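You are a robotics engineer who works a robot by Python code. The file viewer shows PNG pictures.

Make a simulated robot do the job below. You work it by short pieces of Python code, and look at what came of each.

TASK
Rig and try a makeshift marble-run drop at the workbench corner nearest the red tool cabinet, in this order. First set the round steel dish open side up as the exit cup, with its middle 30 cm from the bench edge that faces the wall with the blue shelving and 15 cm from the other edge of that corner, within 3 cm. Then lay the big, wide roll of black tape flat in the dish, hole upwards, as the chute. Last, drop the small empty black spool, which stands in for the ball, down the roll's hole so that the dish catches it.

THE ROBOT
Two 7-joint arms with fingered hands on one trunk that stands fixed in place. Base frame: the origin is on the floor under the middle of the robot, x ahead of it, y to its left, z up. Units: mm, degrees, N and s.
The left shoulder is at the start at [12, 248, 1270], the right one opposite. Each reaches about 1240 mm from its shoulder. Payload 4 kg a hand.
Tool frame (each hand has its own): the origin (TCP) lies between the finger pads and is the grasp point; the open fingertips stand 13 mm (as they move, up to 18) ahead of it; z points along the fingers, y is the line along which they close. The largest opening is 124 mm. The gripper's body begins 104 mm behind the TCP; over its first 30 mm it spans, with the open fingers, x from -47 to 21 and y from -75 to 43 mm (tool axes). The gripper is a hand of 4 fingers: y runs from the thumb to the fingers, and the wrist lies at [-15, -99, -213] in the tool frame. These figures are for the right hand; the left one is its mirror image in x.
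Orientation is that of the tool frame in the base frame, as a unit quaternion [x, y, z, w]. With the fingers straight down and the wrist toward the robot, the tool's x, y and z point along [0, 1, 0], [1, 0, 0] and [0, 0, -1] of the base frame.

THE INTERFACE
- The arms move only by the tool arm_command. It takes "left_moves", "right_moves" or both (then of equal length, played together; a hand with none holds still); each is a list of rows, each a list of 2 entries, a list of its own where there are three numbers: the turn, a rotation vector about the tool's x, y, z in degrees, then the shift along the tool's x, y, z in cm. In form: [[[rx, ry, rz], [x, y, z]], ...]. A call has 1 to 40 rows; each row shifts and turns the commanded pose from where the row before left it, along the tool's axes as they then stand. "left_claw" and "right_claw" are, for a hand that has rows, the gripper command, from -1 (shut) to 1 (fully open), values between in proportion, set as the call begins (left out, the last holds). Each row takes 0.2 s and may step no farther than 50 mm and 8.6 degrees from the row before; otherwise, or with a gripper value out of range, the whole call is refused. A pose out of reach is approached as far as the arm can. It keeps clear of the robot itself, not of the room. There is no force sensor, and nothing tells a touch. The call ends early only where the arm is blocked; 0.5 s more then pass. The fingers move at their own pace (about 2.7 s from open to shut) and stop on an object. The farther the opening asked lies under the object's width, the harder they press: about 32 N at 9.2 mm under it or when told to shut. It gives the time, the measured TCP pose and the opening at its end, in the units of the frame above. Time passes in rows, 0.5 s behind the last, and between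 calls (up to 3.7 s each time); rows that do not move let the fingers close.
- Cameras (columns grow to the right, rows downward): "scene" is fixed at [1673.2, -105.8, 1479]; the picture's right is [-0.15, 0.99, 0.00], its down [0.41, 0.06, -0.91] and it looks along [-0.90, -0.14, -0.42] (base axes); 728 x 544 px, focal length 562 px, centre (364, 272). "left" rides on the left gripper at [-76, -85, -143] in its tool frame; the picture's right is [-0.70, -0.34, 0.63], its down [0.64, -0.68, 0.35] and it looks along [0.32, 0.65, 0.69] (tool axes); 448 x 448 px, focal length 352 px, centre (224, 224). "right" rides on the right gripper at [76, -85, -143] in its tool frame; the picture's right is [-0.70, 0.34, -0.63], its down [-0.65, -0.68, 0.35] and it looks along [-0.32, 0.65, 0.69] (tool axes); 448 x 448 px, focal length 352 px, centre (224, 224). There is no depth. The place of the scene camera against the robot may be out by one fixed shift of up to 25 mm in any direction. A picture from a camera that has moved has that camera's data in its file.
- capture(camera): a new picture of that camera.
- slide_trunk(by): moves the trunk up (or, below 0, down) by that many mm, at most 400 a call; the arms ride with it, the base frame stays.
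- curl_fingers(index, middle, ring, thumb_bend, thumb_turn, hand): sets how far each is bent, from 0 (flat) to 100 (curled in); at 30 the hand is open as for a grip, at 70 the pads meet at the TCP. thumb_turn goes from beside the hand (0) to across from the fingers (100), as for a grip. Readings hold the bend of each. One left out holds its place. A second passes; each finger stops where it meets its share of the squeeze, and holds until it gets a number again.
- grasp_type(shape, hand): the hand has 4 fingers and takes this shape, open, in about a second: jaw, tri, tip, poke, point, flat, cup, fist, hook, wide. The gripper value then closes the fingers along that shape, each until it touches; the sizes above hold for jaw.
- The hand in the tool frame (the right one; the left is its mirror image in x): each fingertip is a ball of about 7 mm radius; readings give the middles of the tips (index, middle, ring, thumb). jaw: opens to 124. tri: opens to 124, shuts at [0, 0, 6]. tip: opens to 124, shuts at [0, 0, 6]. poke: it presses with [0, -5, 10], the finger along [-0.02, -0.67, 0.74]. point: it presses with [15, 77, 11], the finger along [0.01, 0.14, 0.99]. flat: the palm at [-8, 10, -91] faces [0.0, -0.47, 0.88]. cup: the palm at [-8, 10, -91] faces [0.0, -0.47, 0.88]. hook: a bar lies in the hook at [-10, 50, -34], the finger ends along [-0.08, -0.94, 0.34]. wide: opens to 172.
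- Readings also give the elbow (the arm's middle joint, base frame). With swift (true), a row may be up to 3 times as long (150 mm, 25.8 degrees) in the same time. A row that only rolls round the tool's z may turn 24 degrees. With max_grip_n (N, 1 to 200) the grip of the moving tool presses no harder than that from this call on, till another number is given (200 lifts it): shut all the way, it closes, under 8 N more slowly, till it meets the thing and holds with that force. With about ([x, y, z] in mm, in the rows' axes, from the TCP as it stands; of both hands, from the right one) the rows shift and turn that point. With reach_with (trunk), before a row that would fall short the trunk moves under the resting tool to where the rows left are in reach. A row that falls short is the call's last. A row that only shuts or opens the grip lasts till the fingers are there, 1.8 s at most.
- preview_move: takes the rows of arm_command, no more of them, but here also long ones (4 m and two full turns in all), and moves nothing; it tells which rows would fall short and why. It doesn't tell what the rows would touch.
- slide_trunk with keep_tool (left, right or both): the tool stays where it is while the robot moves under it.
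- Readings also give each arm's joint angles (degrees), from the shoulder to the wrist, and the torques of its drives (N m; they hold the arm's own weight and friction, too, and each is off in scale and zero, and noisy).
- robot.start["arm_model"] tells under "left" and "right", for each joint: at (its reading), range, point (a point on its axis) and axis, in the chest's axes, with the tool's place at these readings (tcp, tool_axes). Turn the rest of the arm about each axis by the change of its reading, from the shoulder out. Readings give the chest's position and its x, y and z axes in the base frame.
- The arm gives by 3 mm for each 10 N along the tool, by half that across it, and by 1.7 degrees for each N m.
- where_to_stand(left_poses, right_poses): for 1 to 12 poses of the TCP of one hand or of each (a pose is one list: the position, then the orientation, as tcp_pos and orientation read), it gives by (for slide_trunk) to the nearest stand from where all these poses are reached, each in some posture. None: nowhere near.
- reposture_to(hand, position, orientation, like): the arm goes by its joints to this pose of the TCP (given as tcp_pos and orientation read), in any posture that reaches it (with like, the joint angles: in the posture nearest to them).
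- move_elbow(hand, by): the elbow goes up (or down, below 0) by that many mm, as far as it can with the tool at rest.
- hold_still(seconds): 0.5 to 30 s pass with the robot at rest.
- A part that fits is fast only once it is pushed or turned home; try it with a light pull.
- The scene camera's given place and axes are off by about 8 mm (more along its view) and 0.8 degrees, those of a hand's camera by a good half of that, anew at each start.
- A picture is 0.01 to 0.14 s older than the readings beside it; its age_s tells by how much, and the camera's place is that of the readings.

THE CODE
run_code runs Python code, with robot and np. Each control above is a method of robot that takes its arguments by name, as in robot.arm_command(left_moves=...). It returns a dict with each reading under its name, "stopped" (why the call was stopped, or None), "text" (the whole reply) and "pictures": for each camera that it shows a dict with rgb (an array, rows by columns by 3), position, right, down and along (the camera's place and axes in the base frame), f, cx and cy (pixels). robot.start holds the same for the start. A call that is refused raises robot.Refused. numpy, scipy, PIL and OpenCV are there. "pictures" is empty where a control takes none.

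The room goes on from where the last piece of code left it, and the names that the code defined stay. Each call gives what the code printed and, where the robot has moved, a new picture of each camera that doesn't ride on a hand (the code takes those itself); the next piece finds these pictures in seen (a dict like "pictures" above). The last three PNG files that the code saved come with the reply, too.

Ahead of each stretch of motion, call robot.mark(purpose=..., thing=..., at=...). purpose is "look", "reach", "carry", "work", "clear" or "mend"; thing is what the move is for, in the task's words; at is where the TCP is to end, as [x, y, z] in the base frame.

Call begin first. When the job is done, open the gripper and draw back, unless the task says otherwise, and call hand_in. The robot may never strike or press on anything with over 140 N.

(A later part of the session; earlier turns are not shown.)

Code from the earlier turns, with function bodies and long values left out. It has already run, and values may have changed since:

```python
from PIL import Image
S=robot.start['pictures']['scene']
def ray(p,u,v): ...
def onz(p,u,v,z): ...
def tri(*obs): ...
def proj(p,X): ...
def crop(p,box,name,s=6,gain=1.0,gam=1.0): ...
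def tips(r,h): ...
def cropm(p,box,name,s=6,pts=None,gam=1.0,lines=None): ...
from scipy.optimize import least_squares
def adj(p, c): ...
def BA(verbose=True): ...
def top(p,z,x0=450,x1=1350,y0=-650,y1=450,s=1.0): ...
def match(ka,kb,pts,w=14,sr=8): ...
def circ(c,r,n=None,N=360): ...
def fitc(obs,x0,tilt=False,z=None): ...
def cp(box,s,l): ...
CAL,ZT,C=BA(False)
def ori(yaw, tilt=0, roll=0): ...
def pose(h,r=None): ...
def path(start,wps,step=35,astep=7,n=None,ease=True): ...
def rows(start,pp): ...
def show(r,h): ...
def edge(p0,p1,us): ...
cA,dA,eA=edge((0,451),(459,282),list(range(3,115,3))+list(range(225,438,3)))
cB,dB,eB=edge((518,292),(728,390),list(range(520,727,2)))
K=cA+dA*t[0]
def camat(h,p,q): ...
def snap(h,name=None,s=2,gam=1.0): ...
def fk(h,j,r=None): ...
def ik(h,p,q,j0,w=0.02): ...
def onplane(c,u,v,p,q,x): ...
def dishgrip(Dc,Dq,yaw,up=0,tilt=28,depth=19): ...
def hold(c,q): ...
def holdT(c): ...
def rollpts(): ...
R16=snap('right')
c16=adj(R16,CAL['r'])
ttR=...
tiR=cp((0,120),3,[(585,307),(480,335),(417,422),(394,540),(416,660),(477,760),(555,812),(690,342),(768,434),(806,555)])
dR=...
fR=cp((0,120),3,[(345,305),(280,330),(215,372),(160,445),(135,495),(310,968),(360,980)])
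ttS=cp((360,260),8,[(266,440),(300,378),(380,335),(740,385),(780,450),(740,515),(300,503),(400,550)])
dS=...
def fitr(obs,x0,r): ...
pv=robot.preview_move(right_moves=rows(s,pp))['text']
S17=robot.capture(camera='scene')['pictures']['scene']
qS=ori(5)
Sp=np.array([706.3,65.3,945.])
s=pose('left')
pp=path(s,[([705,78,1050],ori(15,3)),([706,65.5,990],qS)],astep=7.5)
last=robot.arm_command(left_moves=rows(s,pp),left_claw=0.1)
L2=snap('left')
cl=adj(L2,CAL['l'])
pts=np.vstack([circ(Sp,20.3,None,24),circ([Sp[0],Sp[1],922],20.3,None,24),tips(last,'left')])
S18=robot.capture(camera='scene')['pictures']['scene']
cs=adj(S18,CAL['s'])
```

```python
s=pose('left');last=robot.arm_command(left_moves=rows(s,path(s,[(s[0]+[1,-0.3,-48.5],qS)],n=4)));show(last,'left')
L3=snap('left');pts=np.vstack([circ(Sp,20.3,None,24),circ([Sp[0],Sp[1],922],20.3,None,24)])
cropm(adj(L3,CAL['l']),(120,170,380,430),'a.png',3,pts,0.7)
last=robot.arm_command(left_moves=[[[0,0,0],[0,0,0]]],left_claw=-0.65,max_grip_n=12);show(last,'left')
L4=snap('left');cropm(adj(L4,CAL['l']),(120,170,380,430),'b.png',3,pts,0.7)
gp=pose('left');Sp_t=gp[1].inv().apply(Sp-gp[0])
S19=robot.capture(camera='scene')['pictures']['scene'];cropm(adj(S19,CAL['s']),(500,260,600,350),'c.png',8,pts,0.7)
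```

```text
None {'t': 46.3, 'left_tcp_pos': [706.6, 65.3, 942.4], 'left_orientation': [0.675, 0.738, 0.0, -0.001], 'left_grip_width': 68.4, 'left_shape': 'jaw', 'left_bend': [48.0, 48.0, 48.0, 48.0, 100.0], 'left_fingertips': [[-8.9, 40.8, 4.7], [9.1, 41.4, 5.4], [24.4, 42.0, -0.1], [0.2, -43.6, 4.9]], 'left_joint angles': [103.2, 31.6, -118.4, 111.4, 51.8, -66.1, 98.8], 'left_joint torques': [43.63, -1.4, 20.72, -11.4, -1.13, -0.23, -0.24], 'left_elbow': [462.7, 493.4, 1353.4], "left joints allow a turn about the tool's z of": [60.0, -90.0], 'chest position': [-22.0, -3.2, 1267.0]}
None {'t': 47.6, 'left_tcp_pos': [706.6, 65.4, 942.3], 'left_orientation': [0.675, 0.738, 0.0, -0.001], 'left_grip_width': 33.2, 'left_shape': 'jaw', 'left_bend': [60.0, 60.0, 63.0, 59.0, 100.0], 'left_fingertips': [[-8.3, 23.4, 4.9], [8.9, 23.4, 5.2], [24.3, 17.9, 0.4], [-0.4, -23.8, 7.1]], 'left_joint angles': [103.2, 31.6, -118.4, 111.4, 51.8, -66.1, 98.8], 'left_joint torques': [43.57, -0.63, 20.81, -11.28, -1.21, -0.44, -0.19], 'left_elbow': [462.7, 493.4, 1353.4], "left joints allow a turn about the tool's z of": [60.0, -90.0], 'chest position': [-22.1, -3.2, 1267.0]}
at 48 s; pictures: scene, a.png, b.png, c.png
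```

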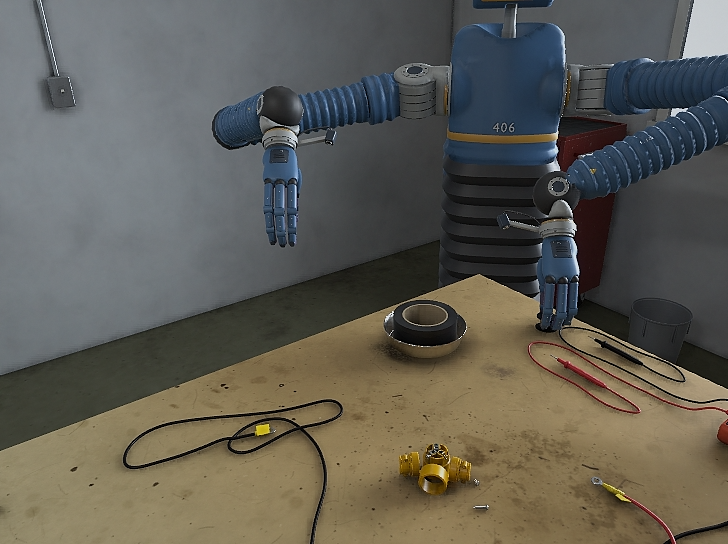

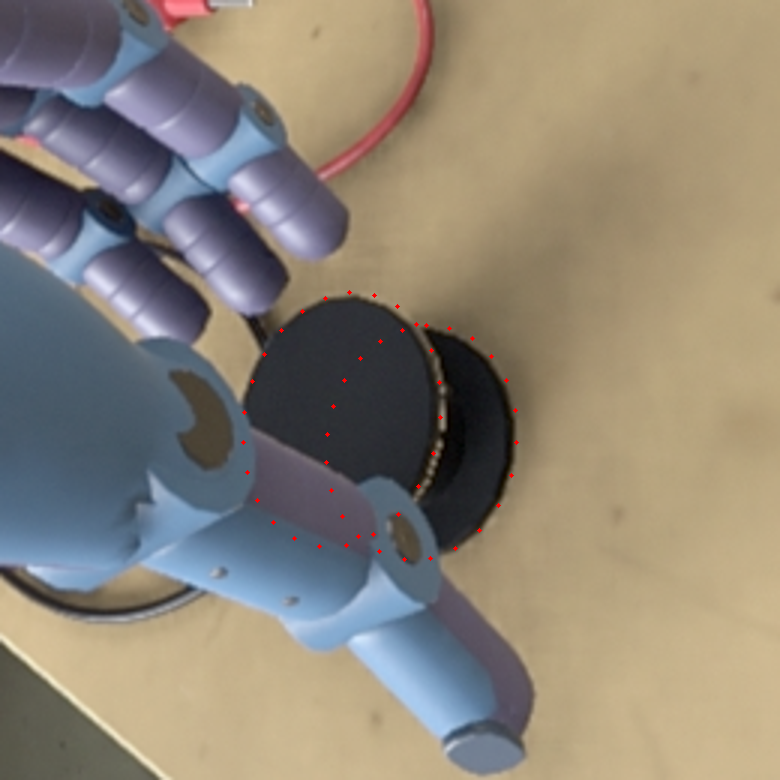

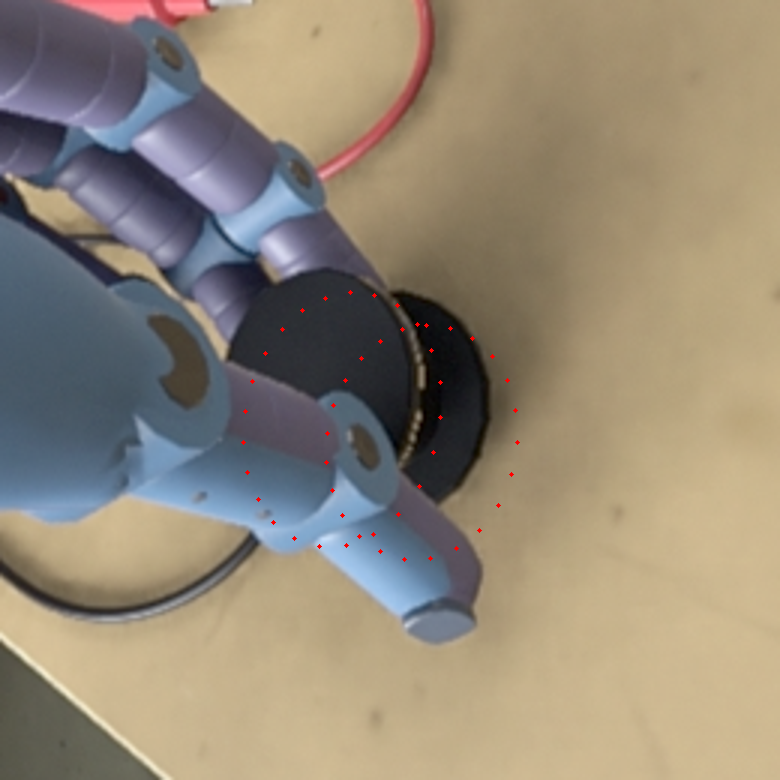

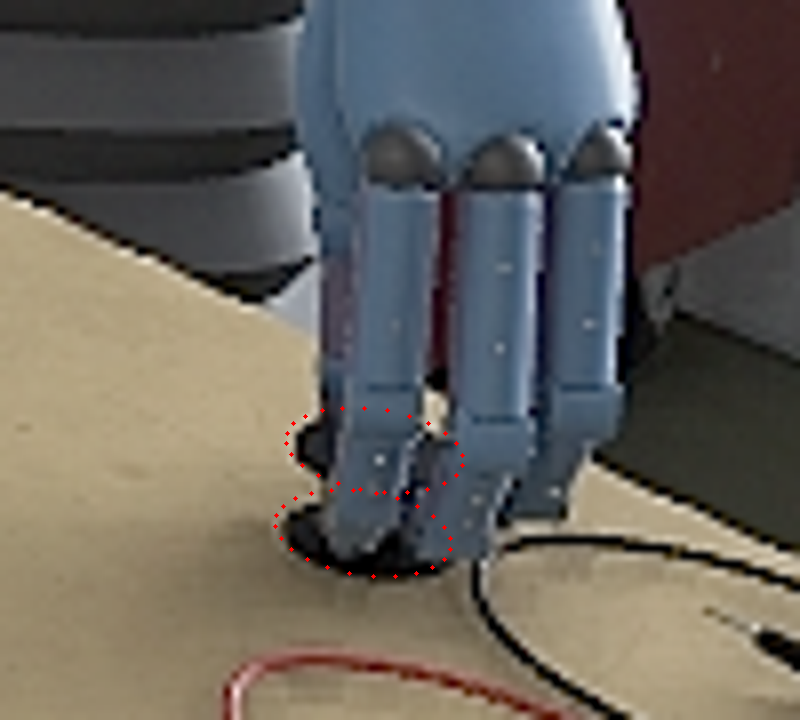

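```python
c4=adj(L4,CAL['l'])
o=cp((120,170),3,[(232,345),(265,292),(325,268),(375,285),(410,330),(421,385),(405,455)])
ob=cp((120,170),3,[(410,291),(455,315),(485,370),(488,430),(465,480),(440,503)])
ft=fitc([(c4,o)],[710,66,945,20],z=945);fb=fitc([(c4,ob)],[710,66,922,20],z=922);print(ft,fb)
Sp2=np.array([(ft[0][0]+fb[0][0])/2,(ft[0][1]+fb[0][1])/2,945]);Sp_t=gp[1].inv().apply(Sp2-gp[0]);print(Sp_t)
qR=ori(-12);H=np.array([797.6,-161,982.5])
end=(H+[0,0,24+7]-qR.apply(Sp_t),qR)
s=pose('left');pp=path(s,[(s[0]+[1,-2,45],s[1]),([735,0,1028],ori(0)),([785,-140,1026],ori(-11)),end],step=36)
print([a[0].round().tolist() for a in pp]);pv=robot.preview_move(left_moves=rows(s,pp))['text'];assert pv.startswith('every'),pv
robot.mark(purpose='carry',thing='small empty black spool',at=end[0].round().tolist())
last=robot.arm_command(left_moves=rows(s,pp));show(last,'left')
p,q=pose('left');sp=p+q.apply(Sp_t);print(sp)
pts=np.vstack([circ(sp,20.3,None,24),circ(sp-[0,0,23],20.3,None,24),circ(H,41.5,None,48),circ(H,57.5,None,60)])
L5=snap('left');c5=adj(L5,CAL['l']);cropm(c5,(100,120,448,448),'a.png',3,pts,0.7)
S20=robot.capture(camera='scene')['pictures']['scene'];cs=adj(S20,CAL['s']);cropm(cs,(360,250,490,370),'c.png',8,pts,0.7)
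```

```text
(array([711.7,  69.7, 945. ,  22.5,   0. ,   0. ]), 0.63) (array([714.6,  68.5, 922. ,  21.2,   0. ,   0. ]), 0.64)
[ 3.10638858  6.8496446  -2.70466614]
[[707.0, 65.0, 961.0], [708.0, 63.0, 991.0], [718.0, 41.0, 1014.0], [732.0, 7.0, 1027.0], [744.0, -23.0, 1028.0], [756.0, -55.0, 1028.0], [769.0, -88.0, 1027.0], [779.0, -120.0, 1027.0], [787.0, -149.0, 1022.0], [790.0, -163.0, 1011.0]]
None {'t': 50.1, 'left_tcp_pos': [790.4, -160.8, 1008.2], 'left_orientation': [0.777, 0.629, 0.001, 0.0], 'left_grip_width': 31.3, 'left_shape': 'jaw', 'left_bend': [60.0, 60.0, 64.0, 60.0, 100.0], 'left_fingertips': [[-8.3, 23.4, 4.9], [8.9, 23.4, 5.2], [25.3, 17.3, 0.0], [0.5, -22.9, 7.1]], 'left_joint angles': [102.7, 10.3, -111.0, 87.4, 65.2, -58.3, 77.5], 'left_joint torques': [49.12, -0.14, 22.0, -12.0, -1.25, -0.21, -0.01], 'left_elbow': [522.6, 307.4, 1364.7], "left joints allow a turn about the tool's z of": [200.0, -130.0], 'chest position': [-21.4, -6.0, 1267.3]}
[ 797.74210892 -159.1913371  1010.91811337]
at 50 s; pictures: scene, a.png, c.png
```

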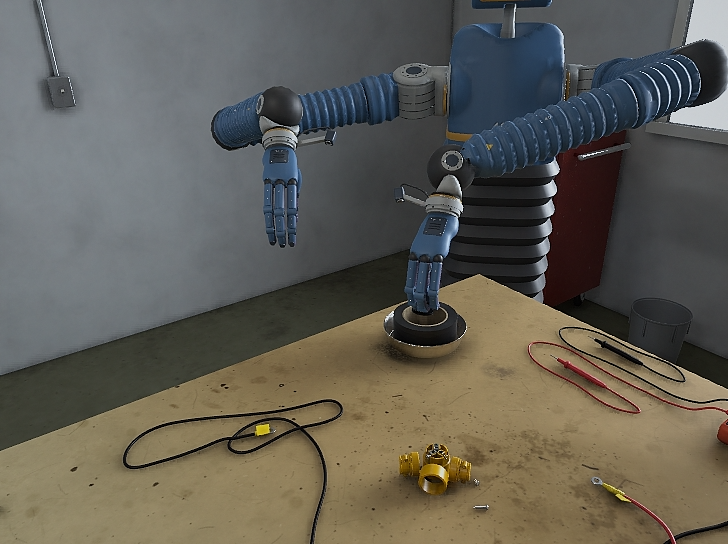

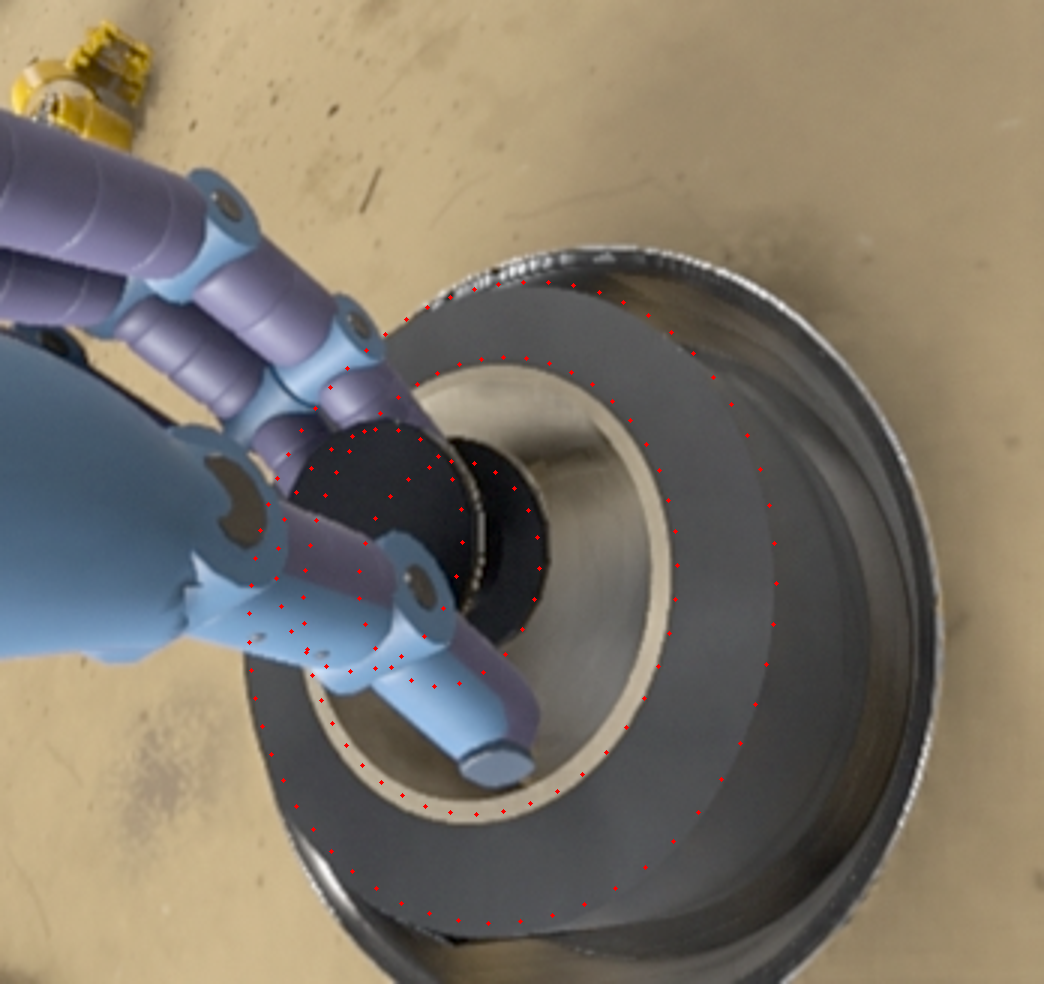

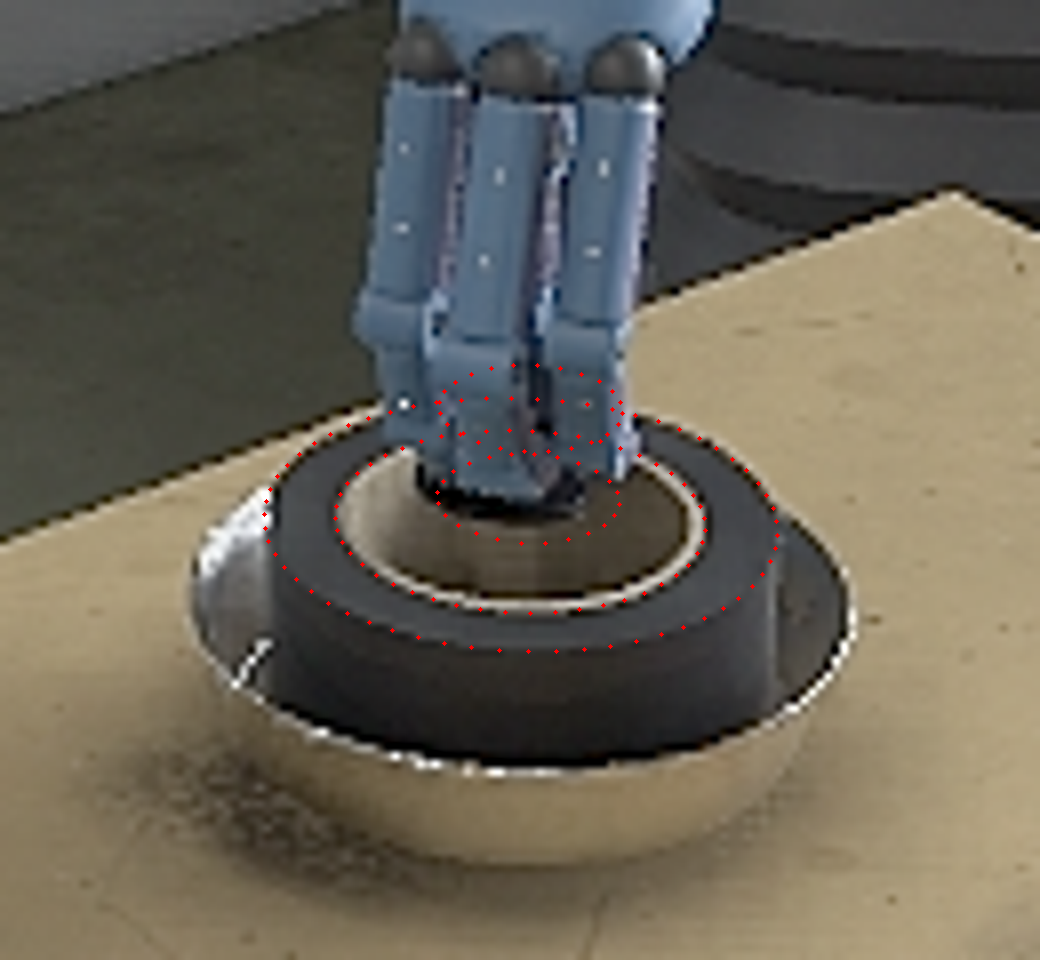

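```python
robot.mark(purpose='work',thing='small empty black spool',at=pose('left')[0].round().tolist())
last=robot.arm_command(left_moves=[[[0,0,0],[0,0,0]]],left_claw=0.15);show(last,'left')
L6=snap('left');c6=adj(L6,CAL['l']);cropm(c6,(100,120,448,448),'a.png',3,None,0.7)
S21=robot.capture(camera='scene')['pictures']['scene'];cs=adj(S21,CAL['s']);cropm(cs,(360,250,490,370),'c.png',8,None,0.7)
```

```text
None {'t': 51.7, 'left_tcp_pos': [790.3, -160.9, 1008.1], 'left_orientation': [0.777, 0.629, 0.0, 0.0], 'left_grip_width': 71.7, 'left_shape': 'jaw', 'left_bend': [47.0, 47.0, 47.0, 47.0, 100.0], 'left_fingertips': [[-8.3, 42.1, 5.4], [8.7, 42.8, 5.0], [24.6, 42.6, -0.8], [0.1, -43.3, 4.5]], 'left_joint angles': [102.7, 10.2, -111.0, 87.4, 65.1, -58.2, 77.6], 'left_joint torques': [49.35, 1.57, 21.18, -12.02, -1.0, -0.01, -0.23], 'left_elbow': [517.5, 306.6, 1367.1], "left joints allow a turn about the tool's z of": [200.0, -130.0], 'chest position': [-21.6, -5.5, 1267.4]}
at 52 s; pictures: scene, a.png, c.png
```

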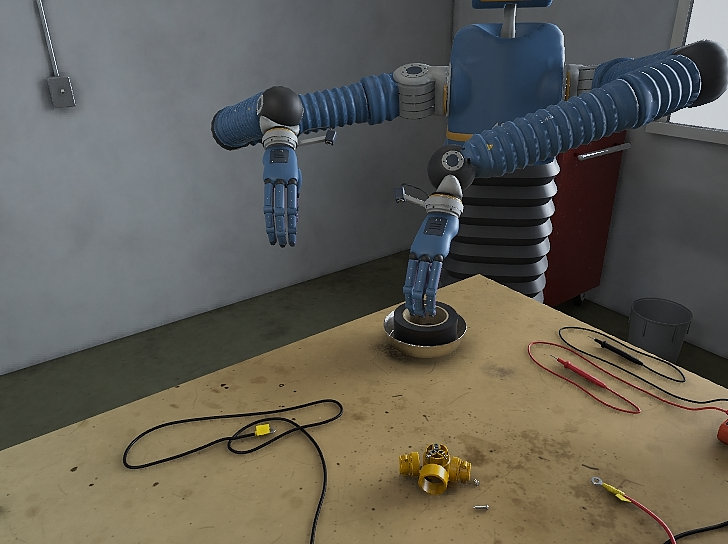

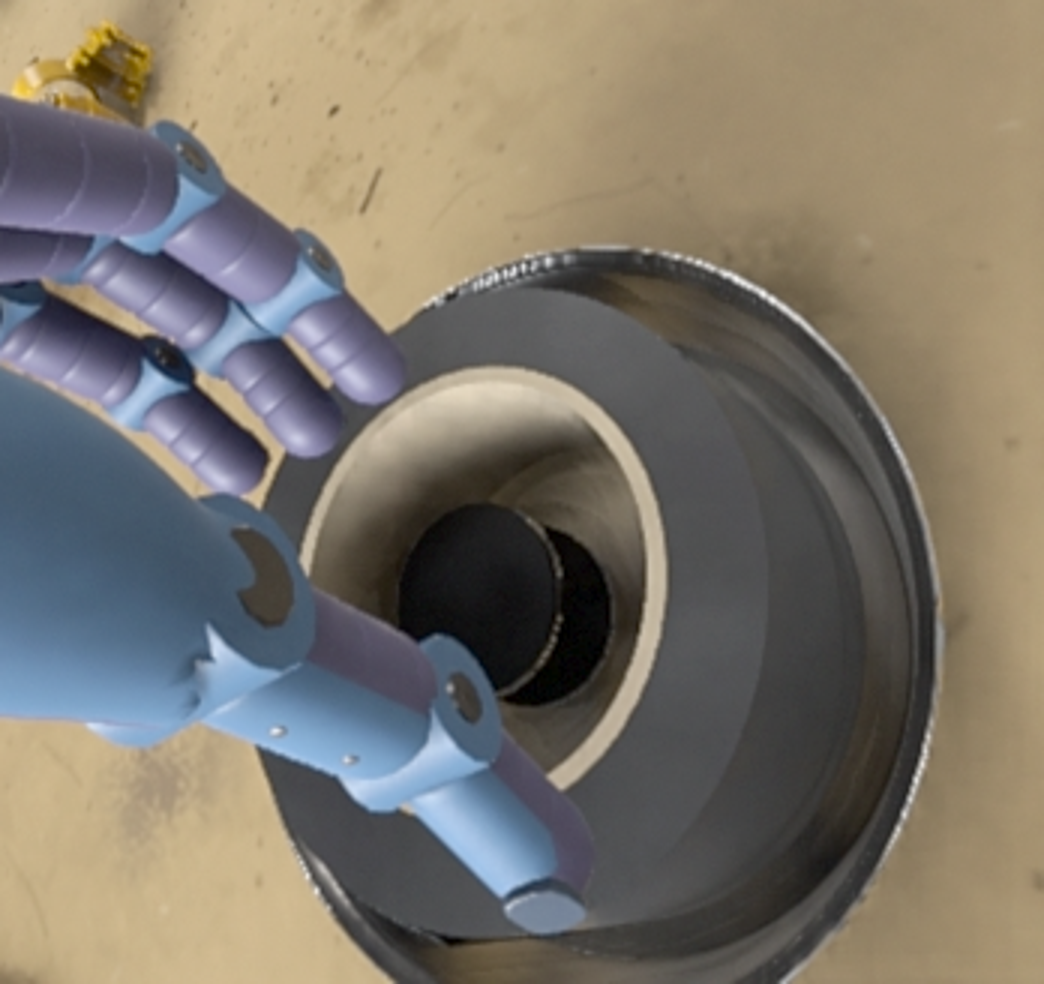

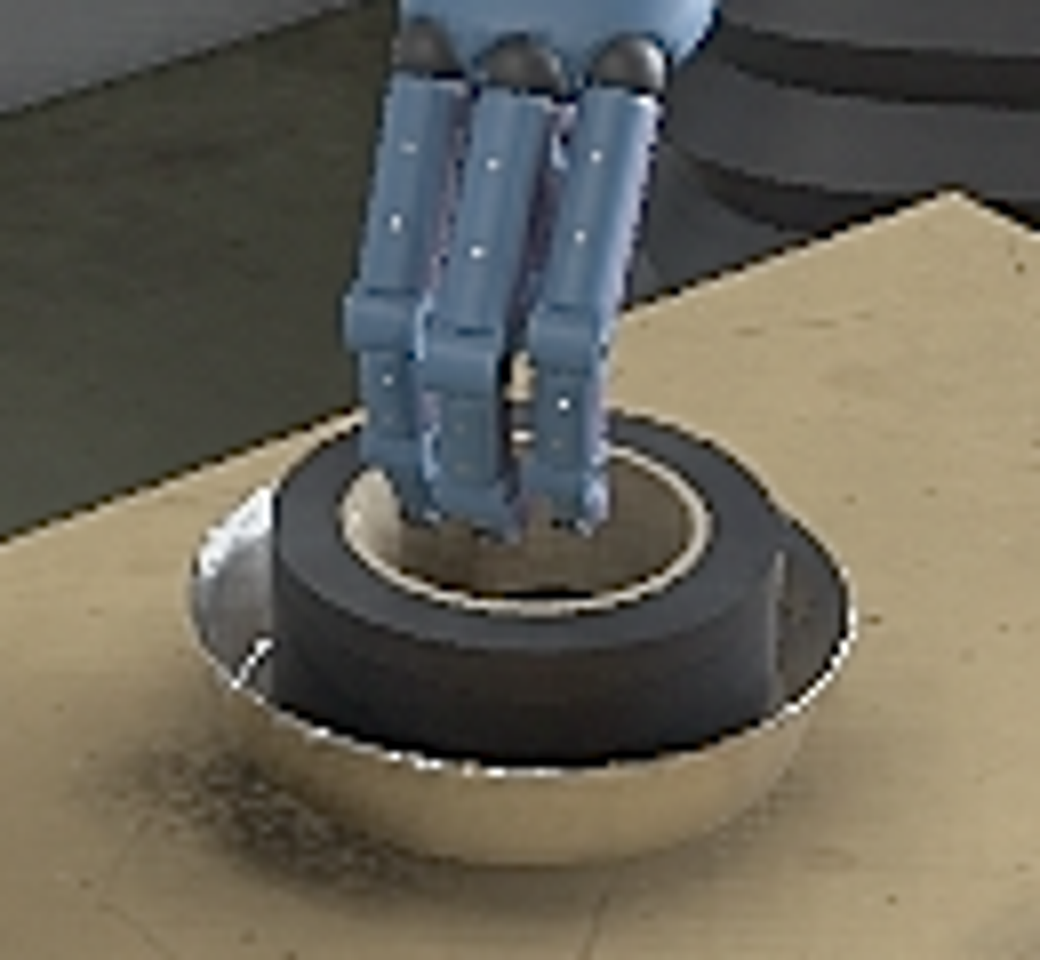

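```python
s=pose('left');pp=path(s,[(s[0]+[-3,8,60],s[1]),([720,30,1160],ori(-5))],step=42)
pv=robot.preview_move(left_moves=rows(s,pp))['text'];assert pv.startswith('every'),pv
robot.mark(purpose='clear',thing='small empty black spool',at=[720,30,1160])
last=robot.arm_command(left_moves=rows(s,pp),left_claw=1);show(last,'left')
SF=robot.capture(camera='scene')['pictures']['scene'];cs=adj(SF,CAL['s'])
cropm(cs,(360,260,510,380),'a.png',7,None,0.7)
dS=cp((360,250),8,[(190,590),(215,530),(265,488),(790,512),(845,570),(858,620),(810,692),(700,752),(540,774),(400,760),(280,714),(210,650)])
fd=fitc([(cs,dS)],[798,-161,963,75],z=963)[0];print(fd)
nA=np.array([-dA[1],dA[0]]);nB=np.array([dB[1],-dB[0]])
print('from shelving-side edge',(fd[:2]-K)@nB,'from other edge',(fd[:2]-K)@nA)
o=cp((100,120),3,[(480,503),(420,535),(398,600),(530,520),(560,580),(548,650),(505,693)])
print('spool top',fitr([(c6,o)],[797,-161,957],20.2))
Image.fromarray(np.vstack([top(adj(S,CAL['s']),ZT)[150:700],top(cs,ZT)[150:700]])).save('b.png')
```

```text
Traceback (most recent call last):
  File "code35", line 5, in <module>
    last=robot.arm_command(left_moves=rows(s,pp),left_claw=1);show(last,'left')
Refused: row 7 steps farther than a row can; nothing moved
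at 52 s; pictures: scene
```

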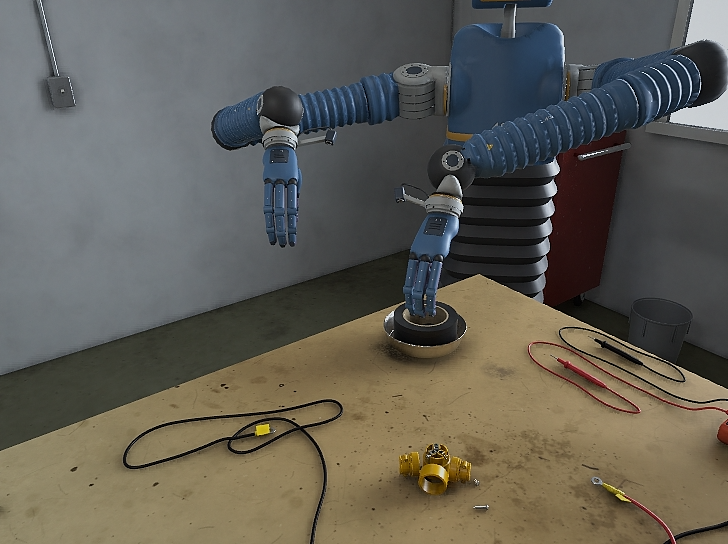

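```python
s=pose('left');pp=path(s,[(s[0]+[-3,8,60],s[1]),([720,30,1160],ori(-5))],step=34)
robot.mark(purpose='clear',thing='small empty black spool',at=[720,30,1160])
last=robot.arm_command(left_moves=rows(s,pp),left_claw=1);show(last,'left')
SF=robot.capture(camera='scene')['pictures']['scene'];cs=adj(SF,CAL['s'])
dS=cp((360,250),8,[(190,590),(215,530),(265,488),(790,512),(845,570),(858,620),(810,692),(700,752),(540,774),(400,760),(280,714),(210,650)])
fd=fitc([(cs,dS)],[798,-161,963,75],z=963)[0];print(fd)
cropm(cs,(360,260,510,380),'a.png',7,circ(fd[:3],fd[3],None,40),0.7)
nA=np.array([-dA[1],dA[0]]);nB=np.array([dB[1],-dB[0]])
print('from shelving-side edge',(fd[:2]-K)@nB,'from other edge',(fd[:2]-K)@nA)
o=cp((100,120),3,[(480,503),(420,535),(398,600),(530,520),(560,580),(548,650),(505,693)])
print('spool top',fitr([(c6,o)],[797,-161,957],20.2))
Image.fromarray(np.vstack([top(adj(S,CAL['s']),ZT)[150:700],top(cs,ZT)[150:700]])).save('b.png')
```

```text
None {'t': 54.8, 'left_tcp_pos': [720.2, 29.4, 1158.6], 'left_orientation': [0.738, 0.675, 0.001, 0.003], 'left_grip_width': 116.7, 'left_shape': 'jaw', 'left_bend': [30.0, 30.0, 30.0, 20.0, 98.0], 'left_fingertips': [[-8.1, 68.9, 4.6], [8.7, 68.6, 4.9], [25.8, 68.9, 0.1], [0.4, -68.6, 2.2]], 'left_joint angles': [115.8, 32.0, -108.9, 108.8, 71.7, -66.7, 77.6], 'left_joint torques': [41.63, -5.11, 21.61, -13.11, -1.09, -0.09, -0.22], 'left_elbow': [430.9, 493.4, 1454.6], "left joints allow a turn about the tool's z of": [220.0, -130.0], 'chest position': [-22.1, -3.7, 1268.7]}
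[ 797.2 -160.4  963.    75.1    0.     0. ]
from shelving-side edge 298.94766377326795 from other edge 150.52717275601057
spool top [ 804.5 -150.9  962. ]
at 55 s; pictures: scene, a.png, b.png
```

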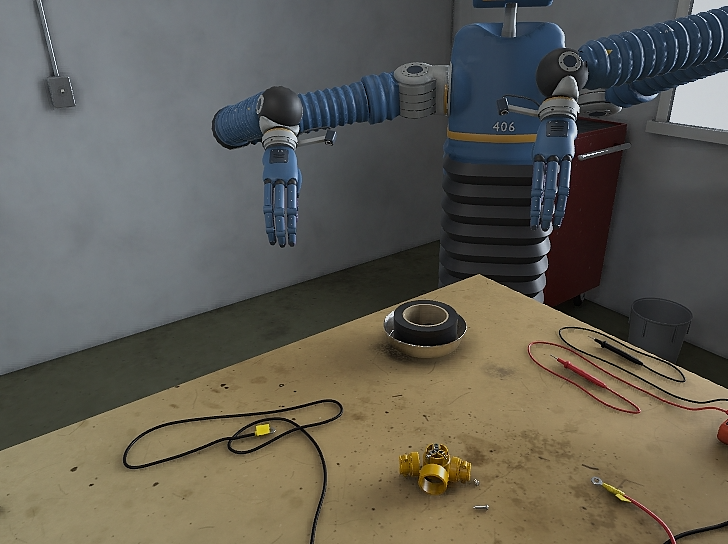

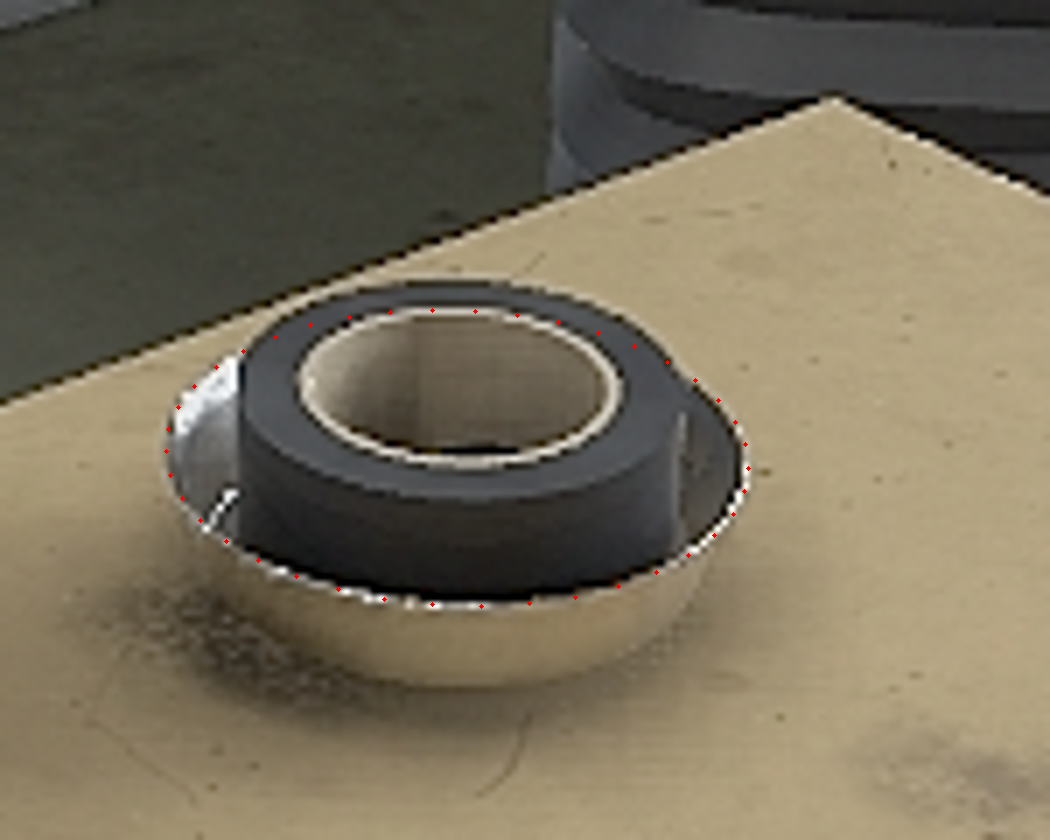

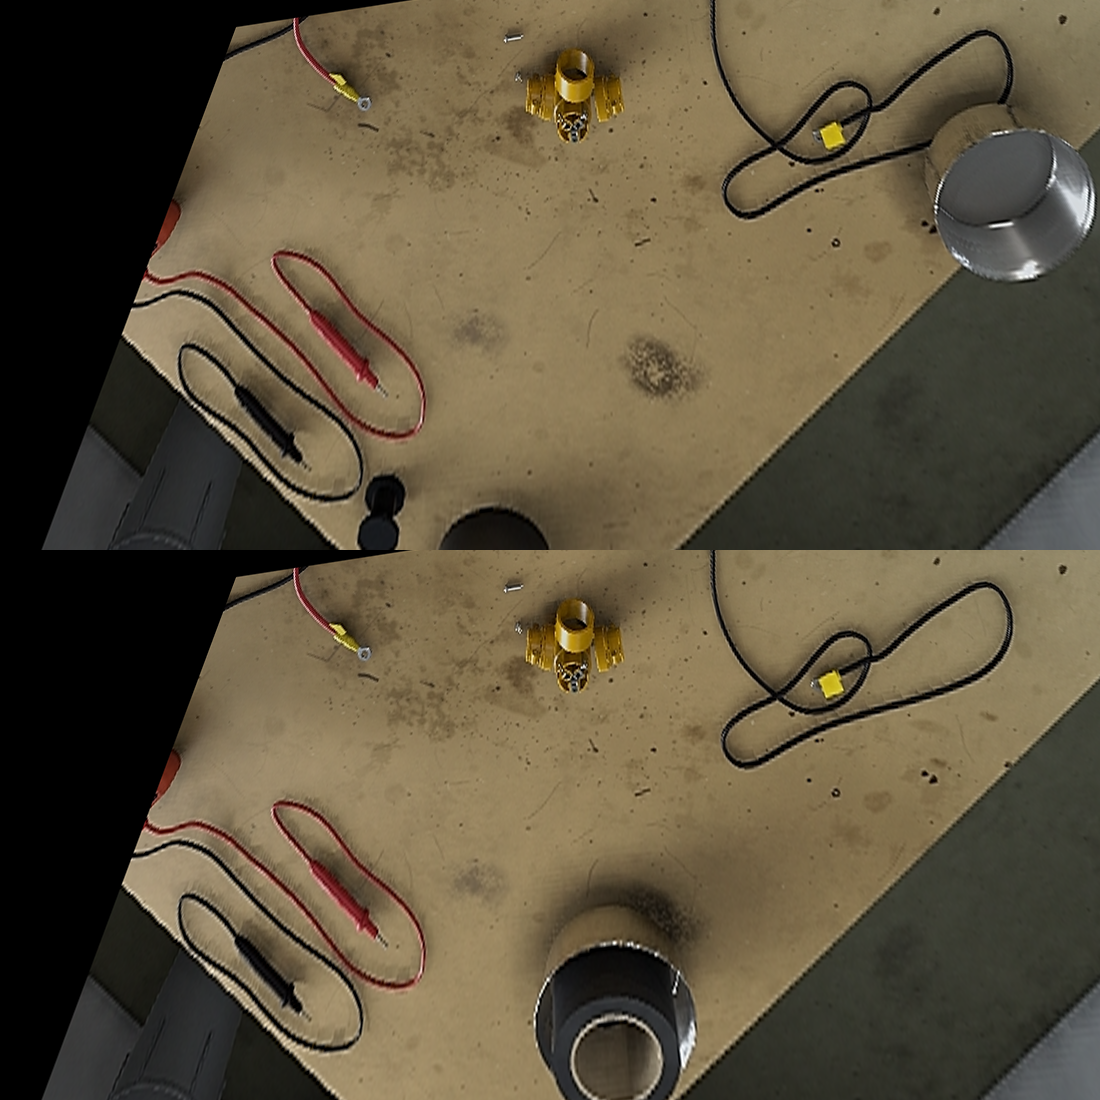

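Request:
hand_in()

```text
Handed in.
```

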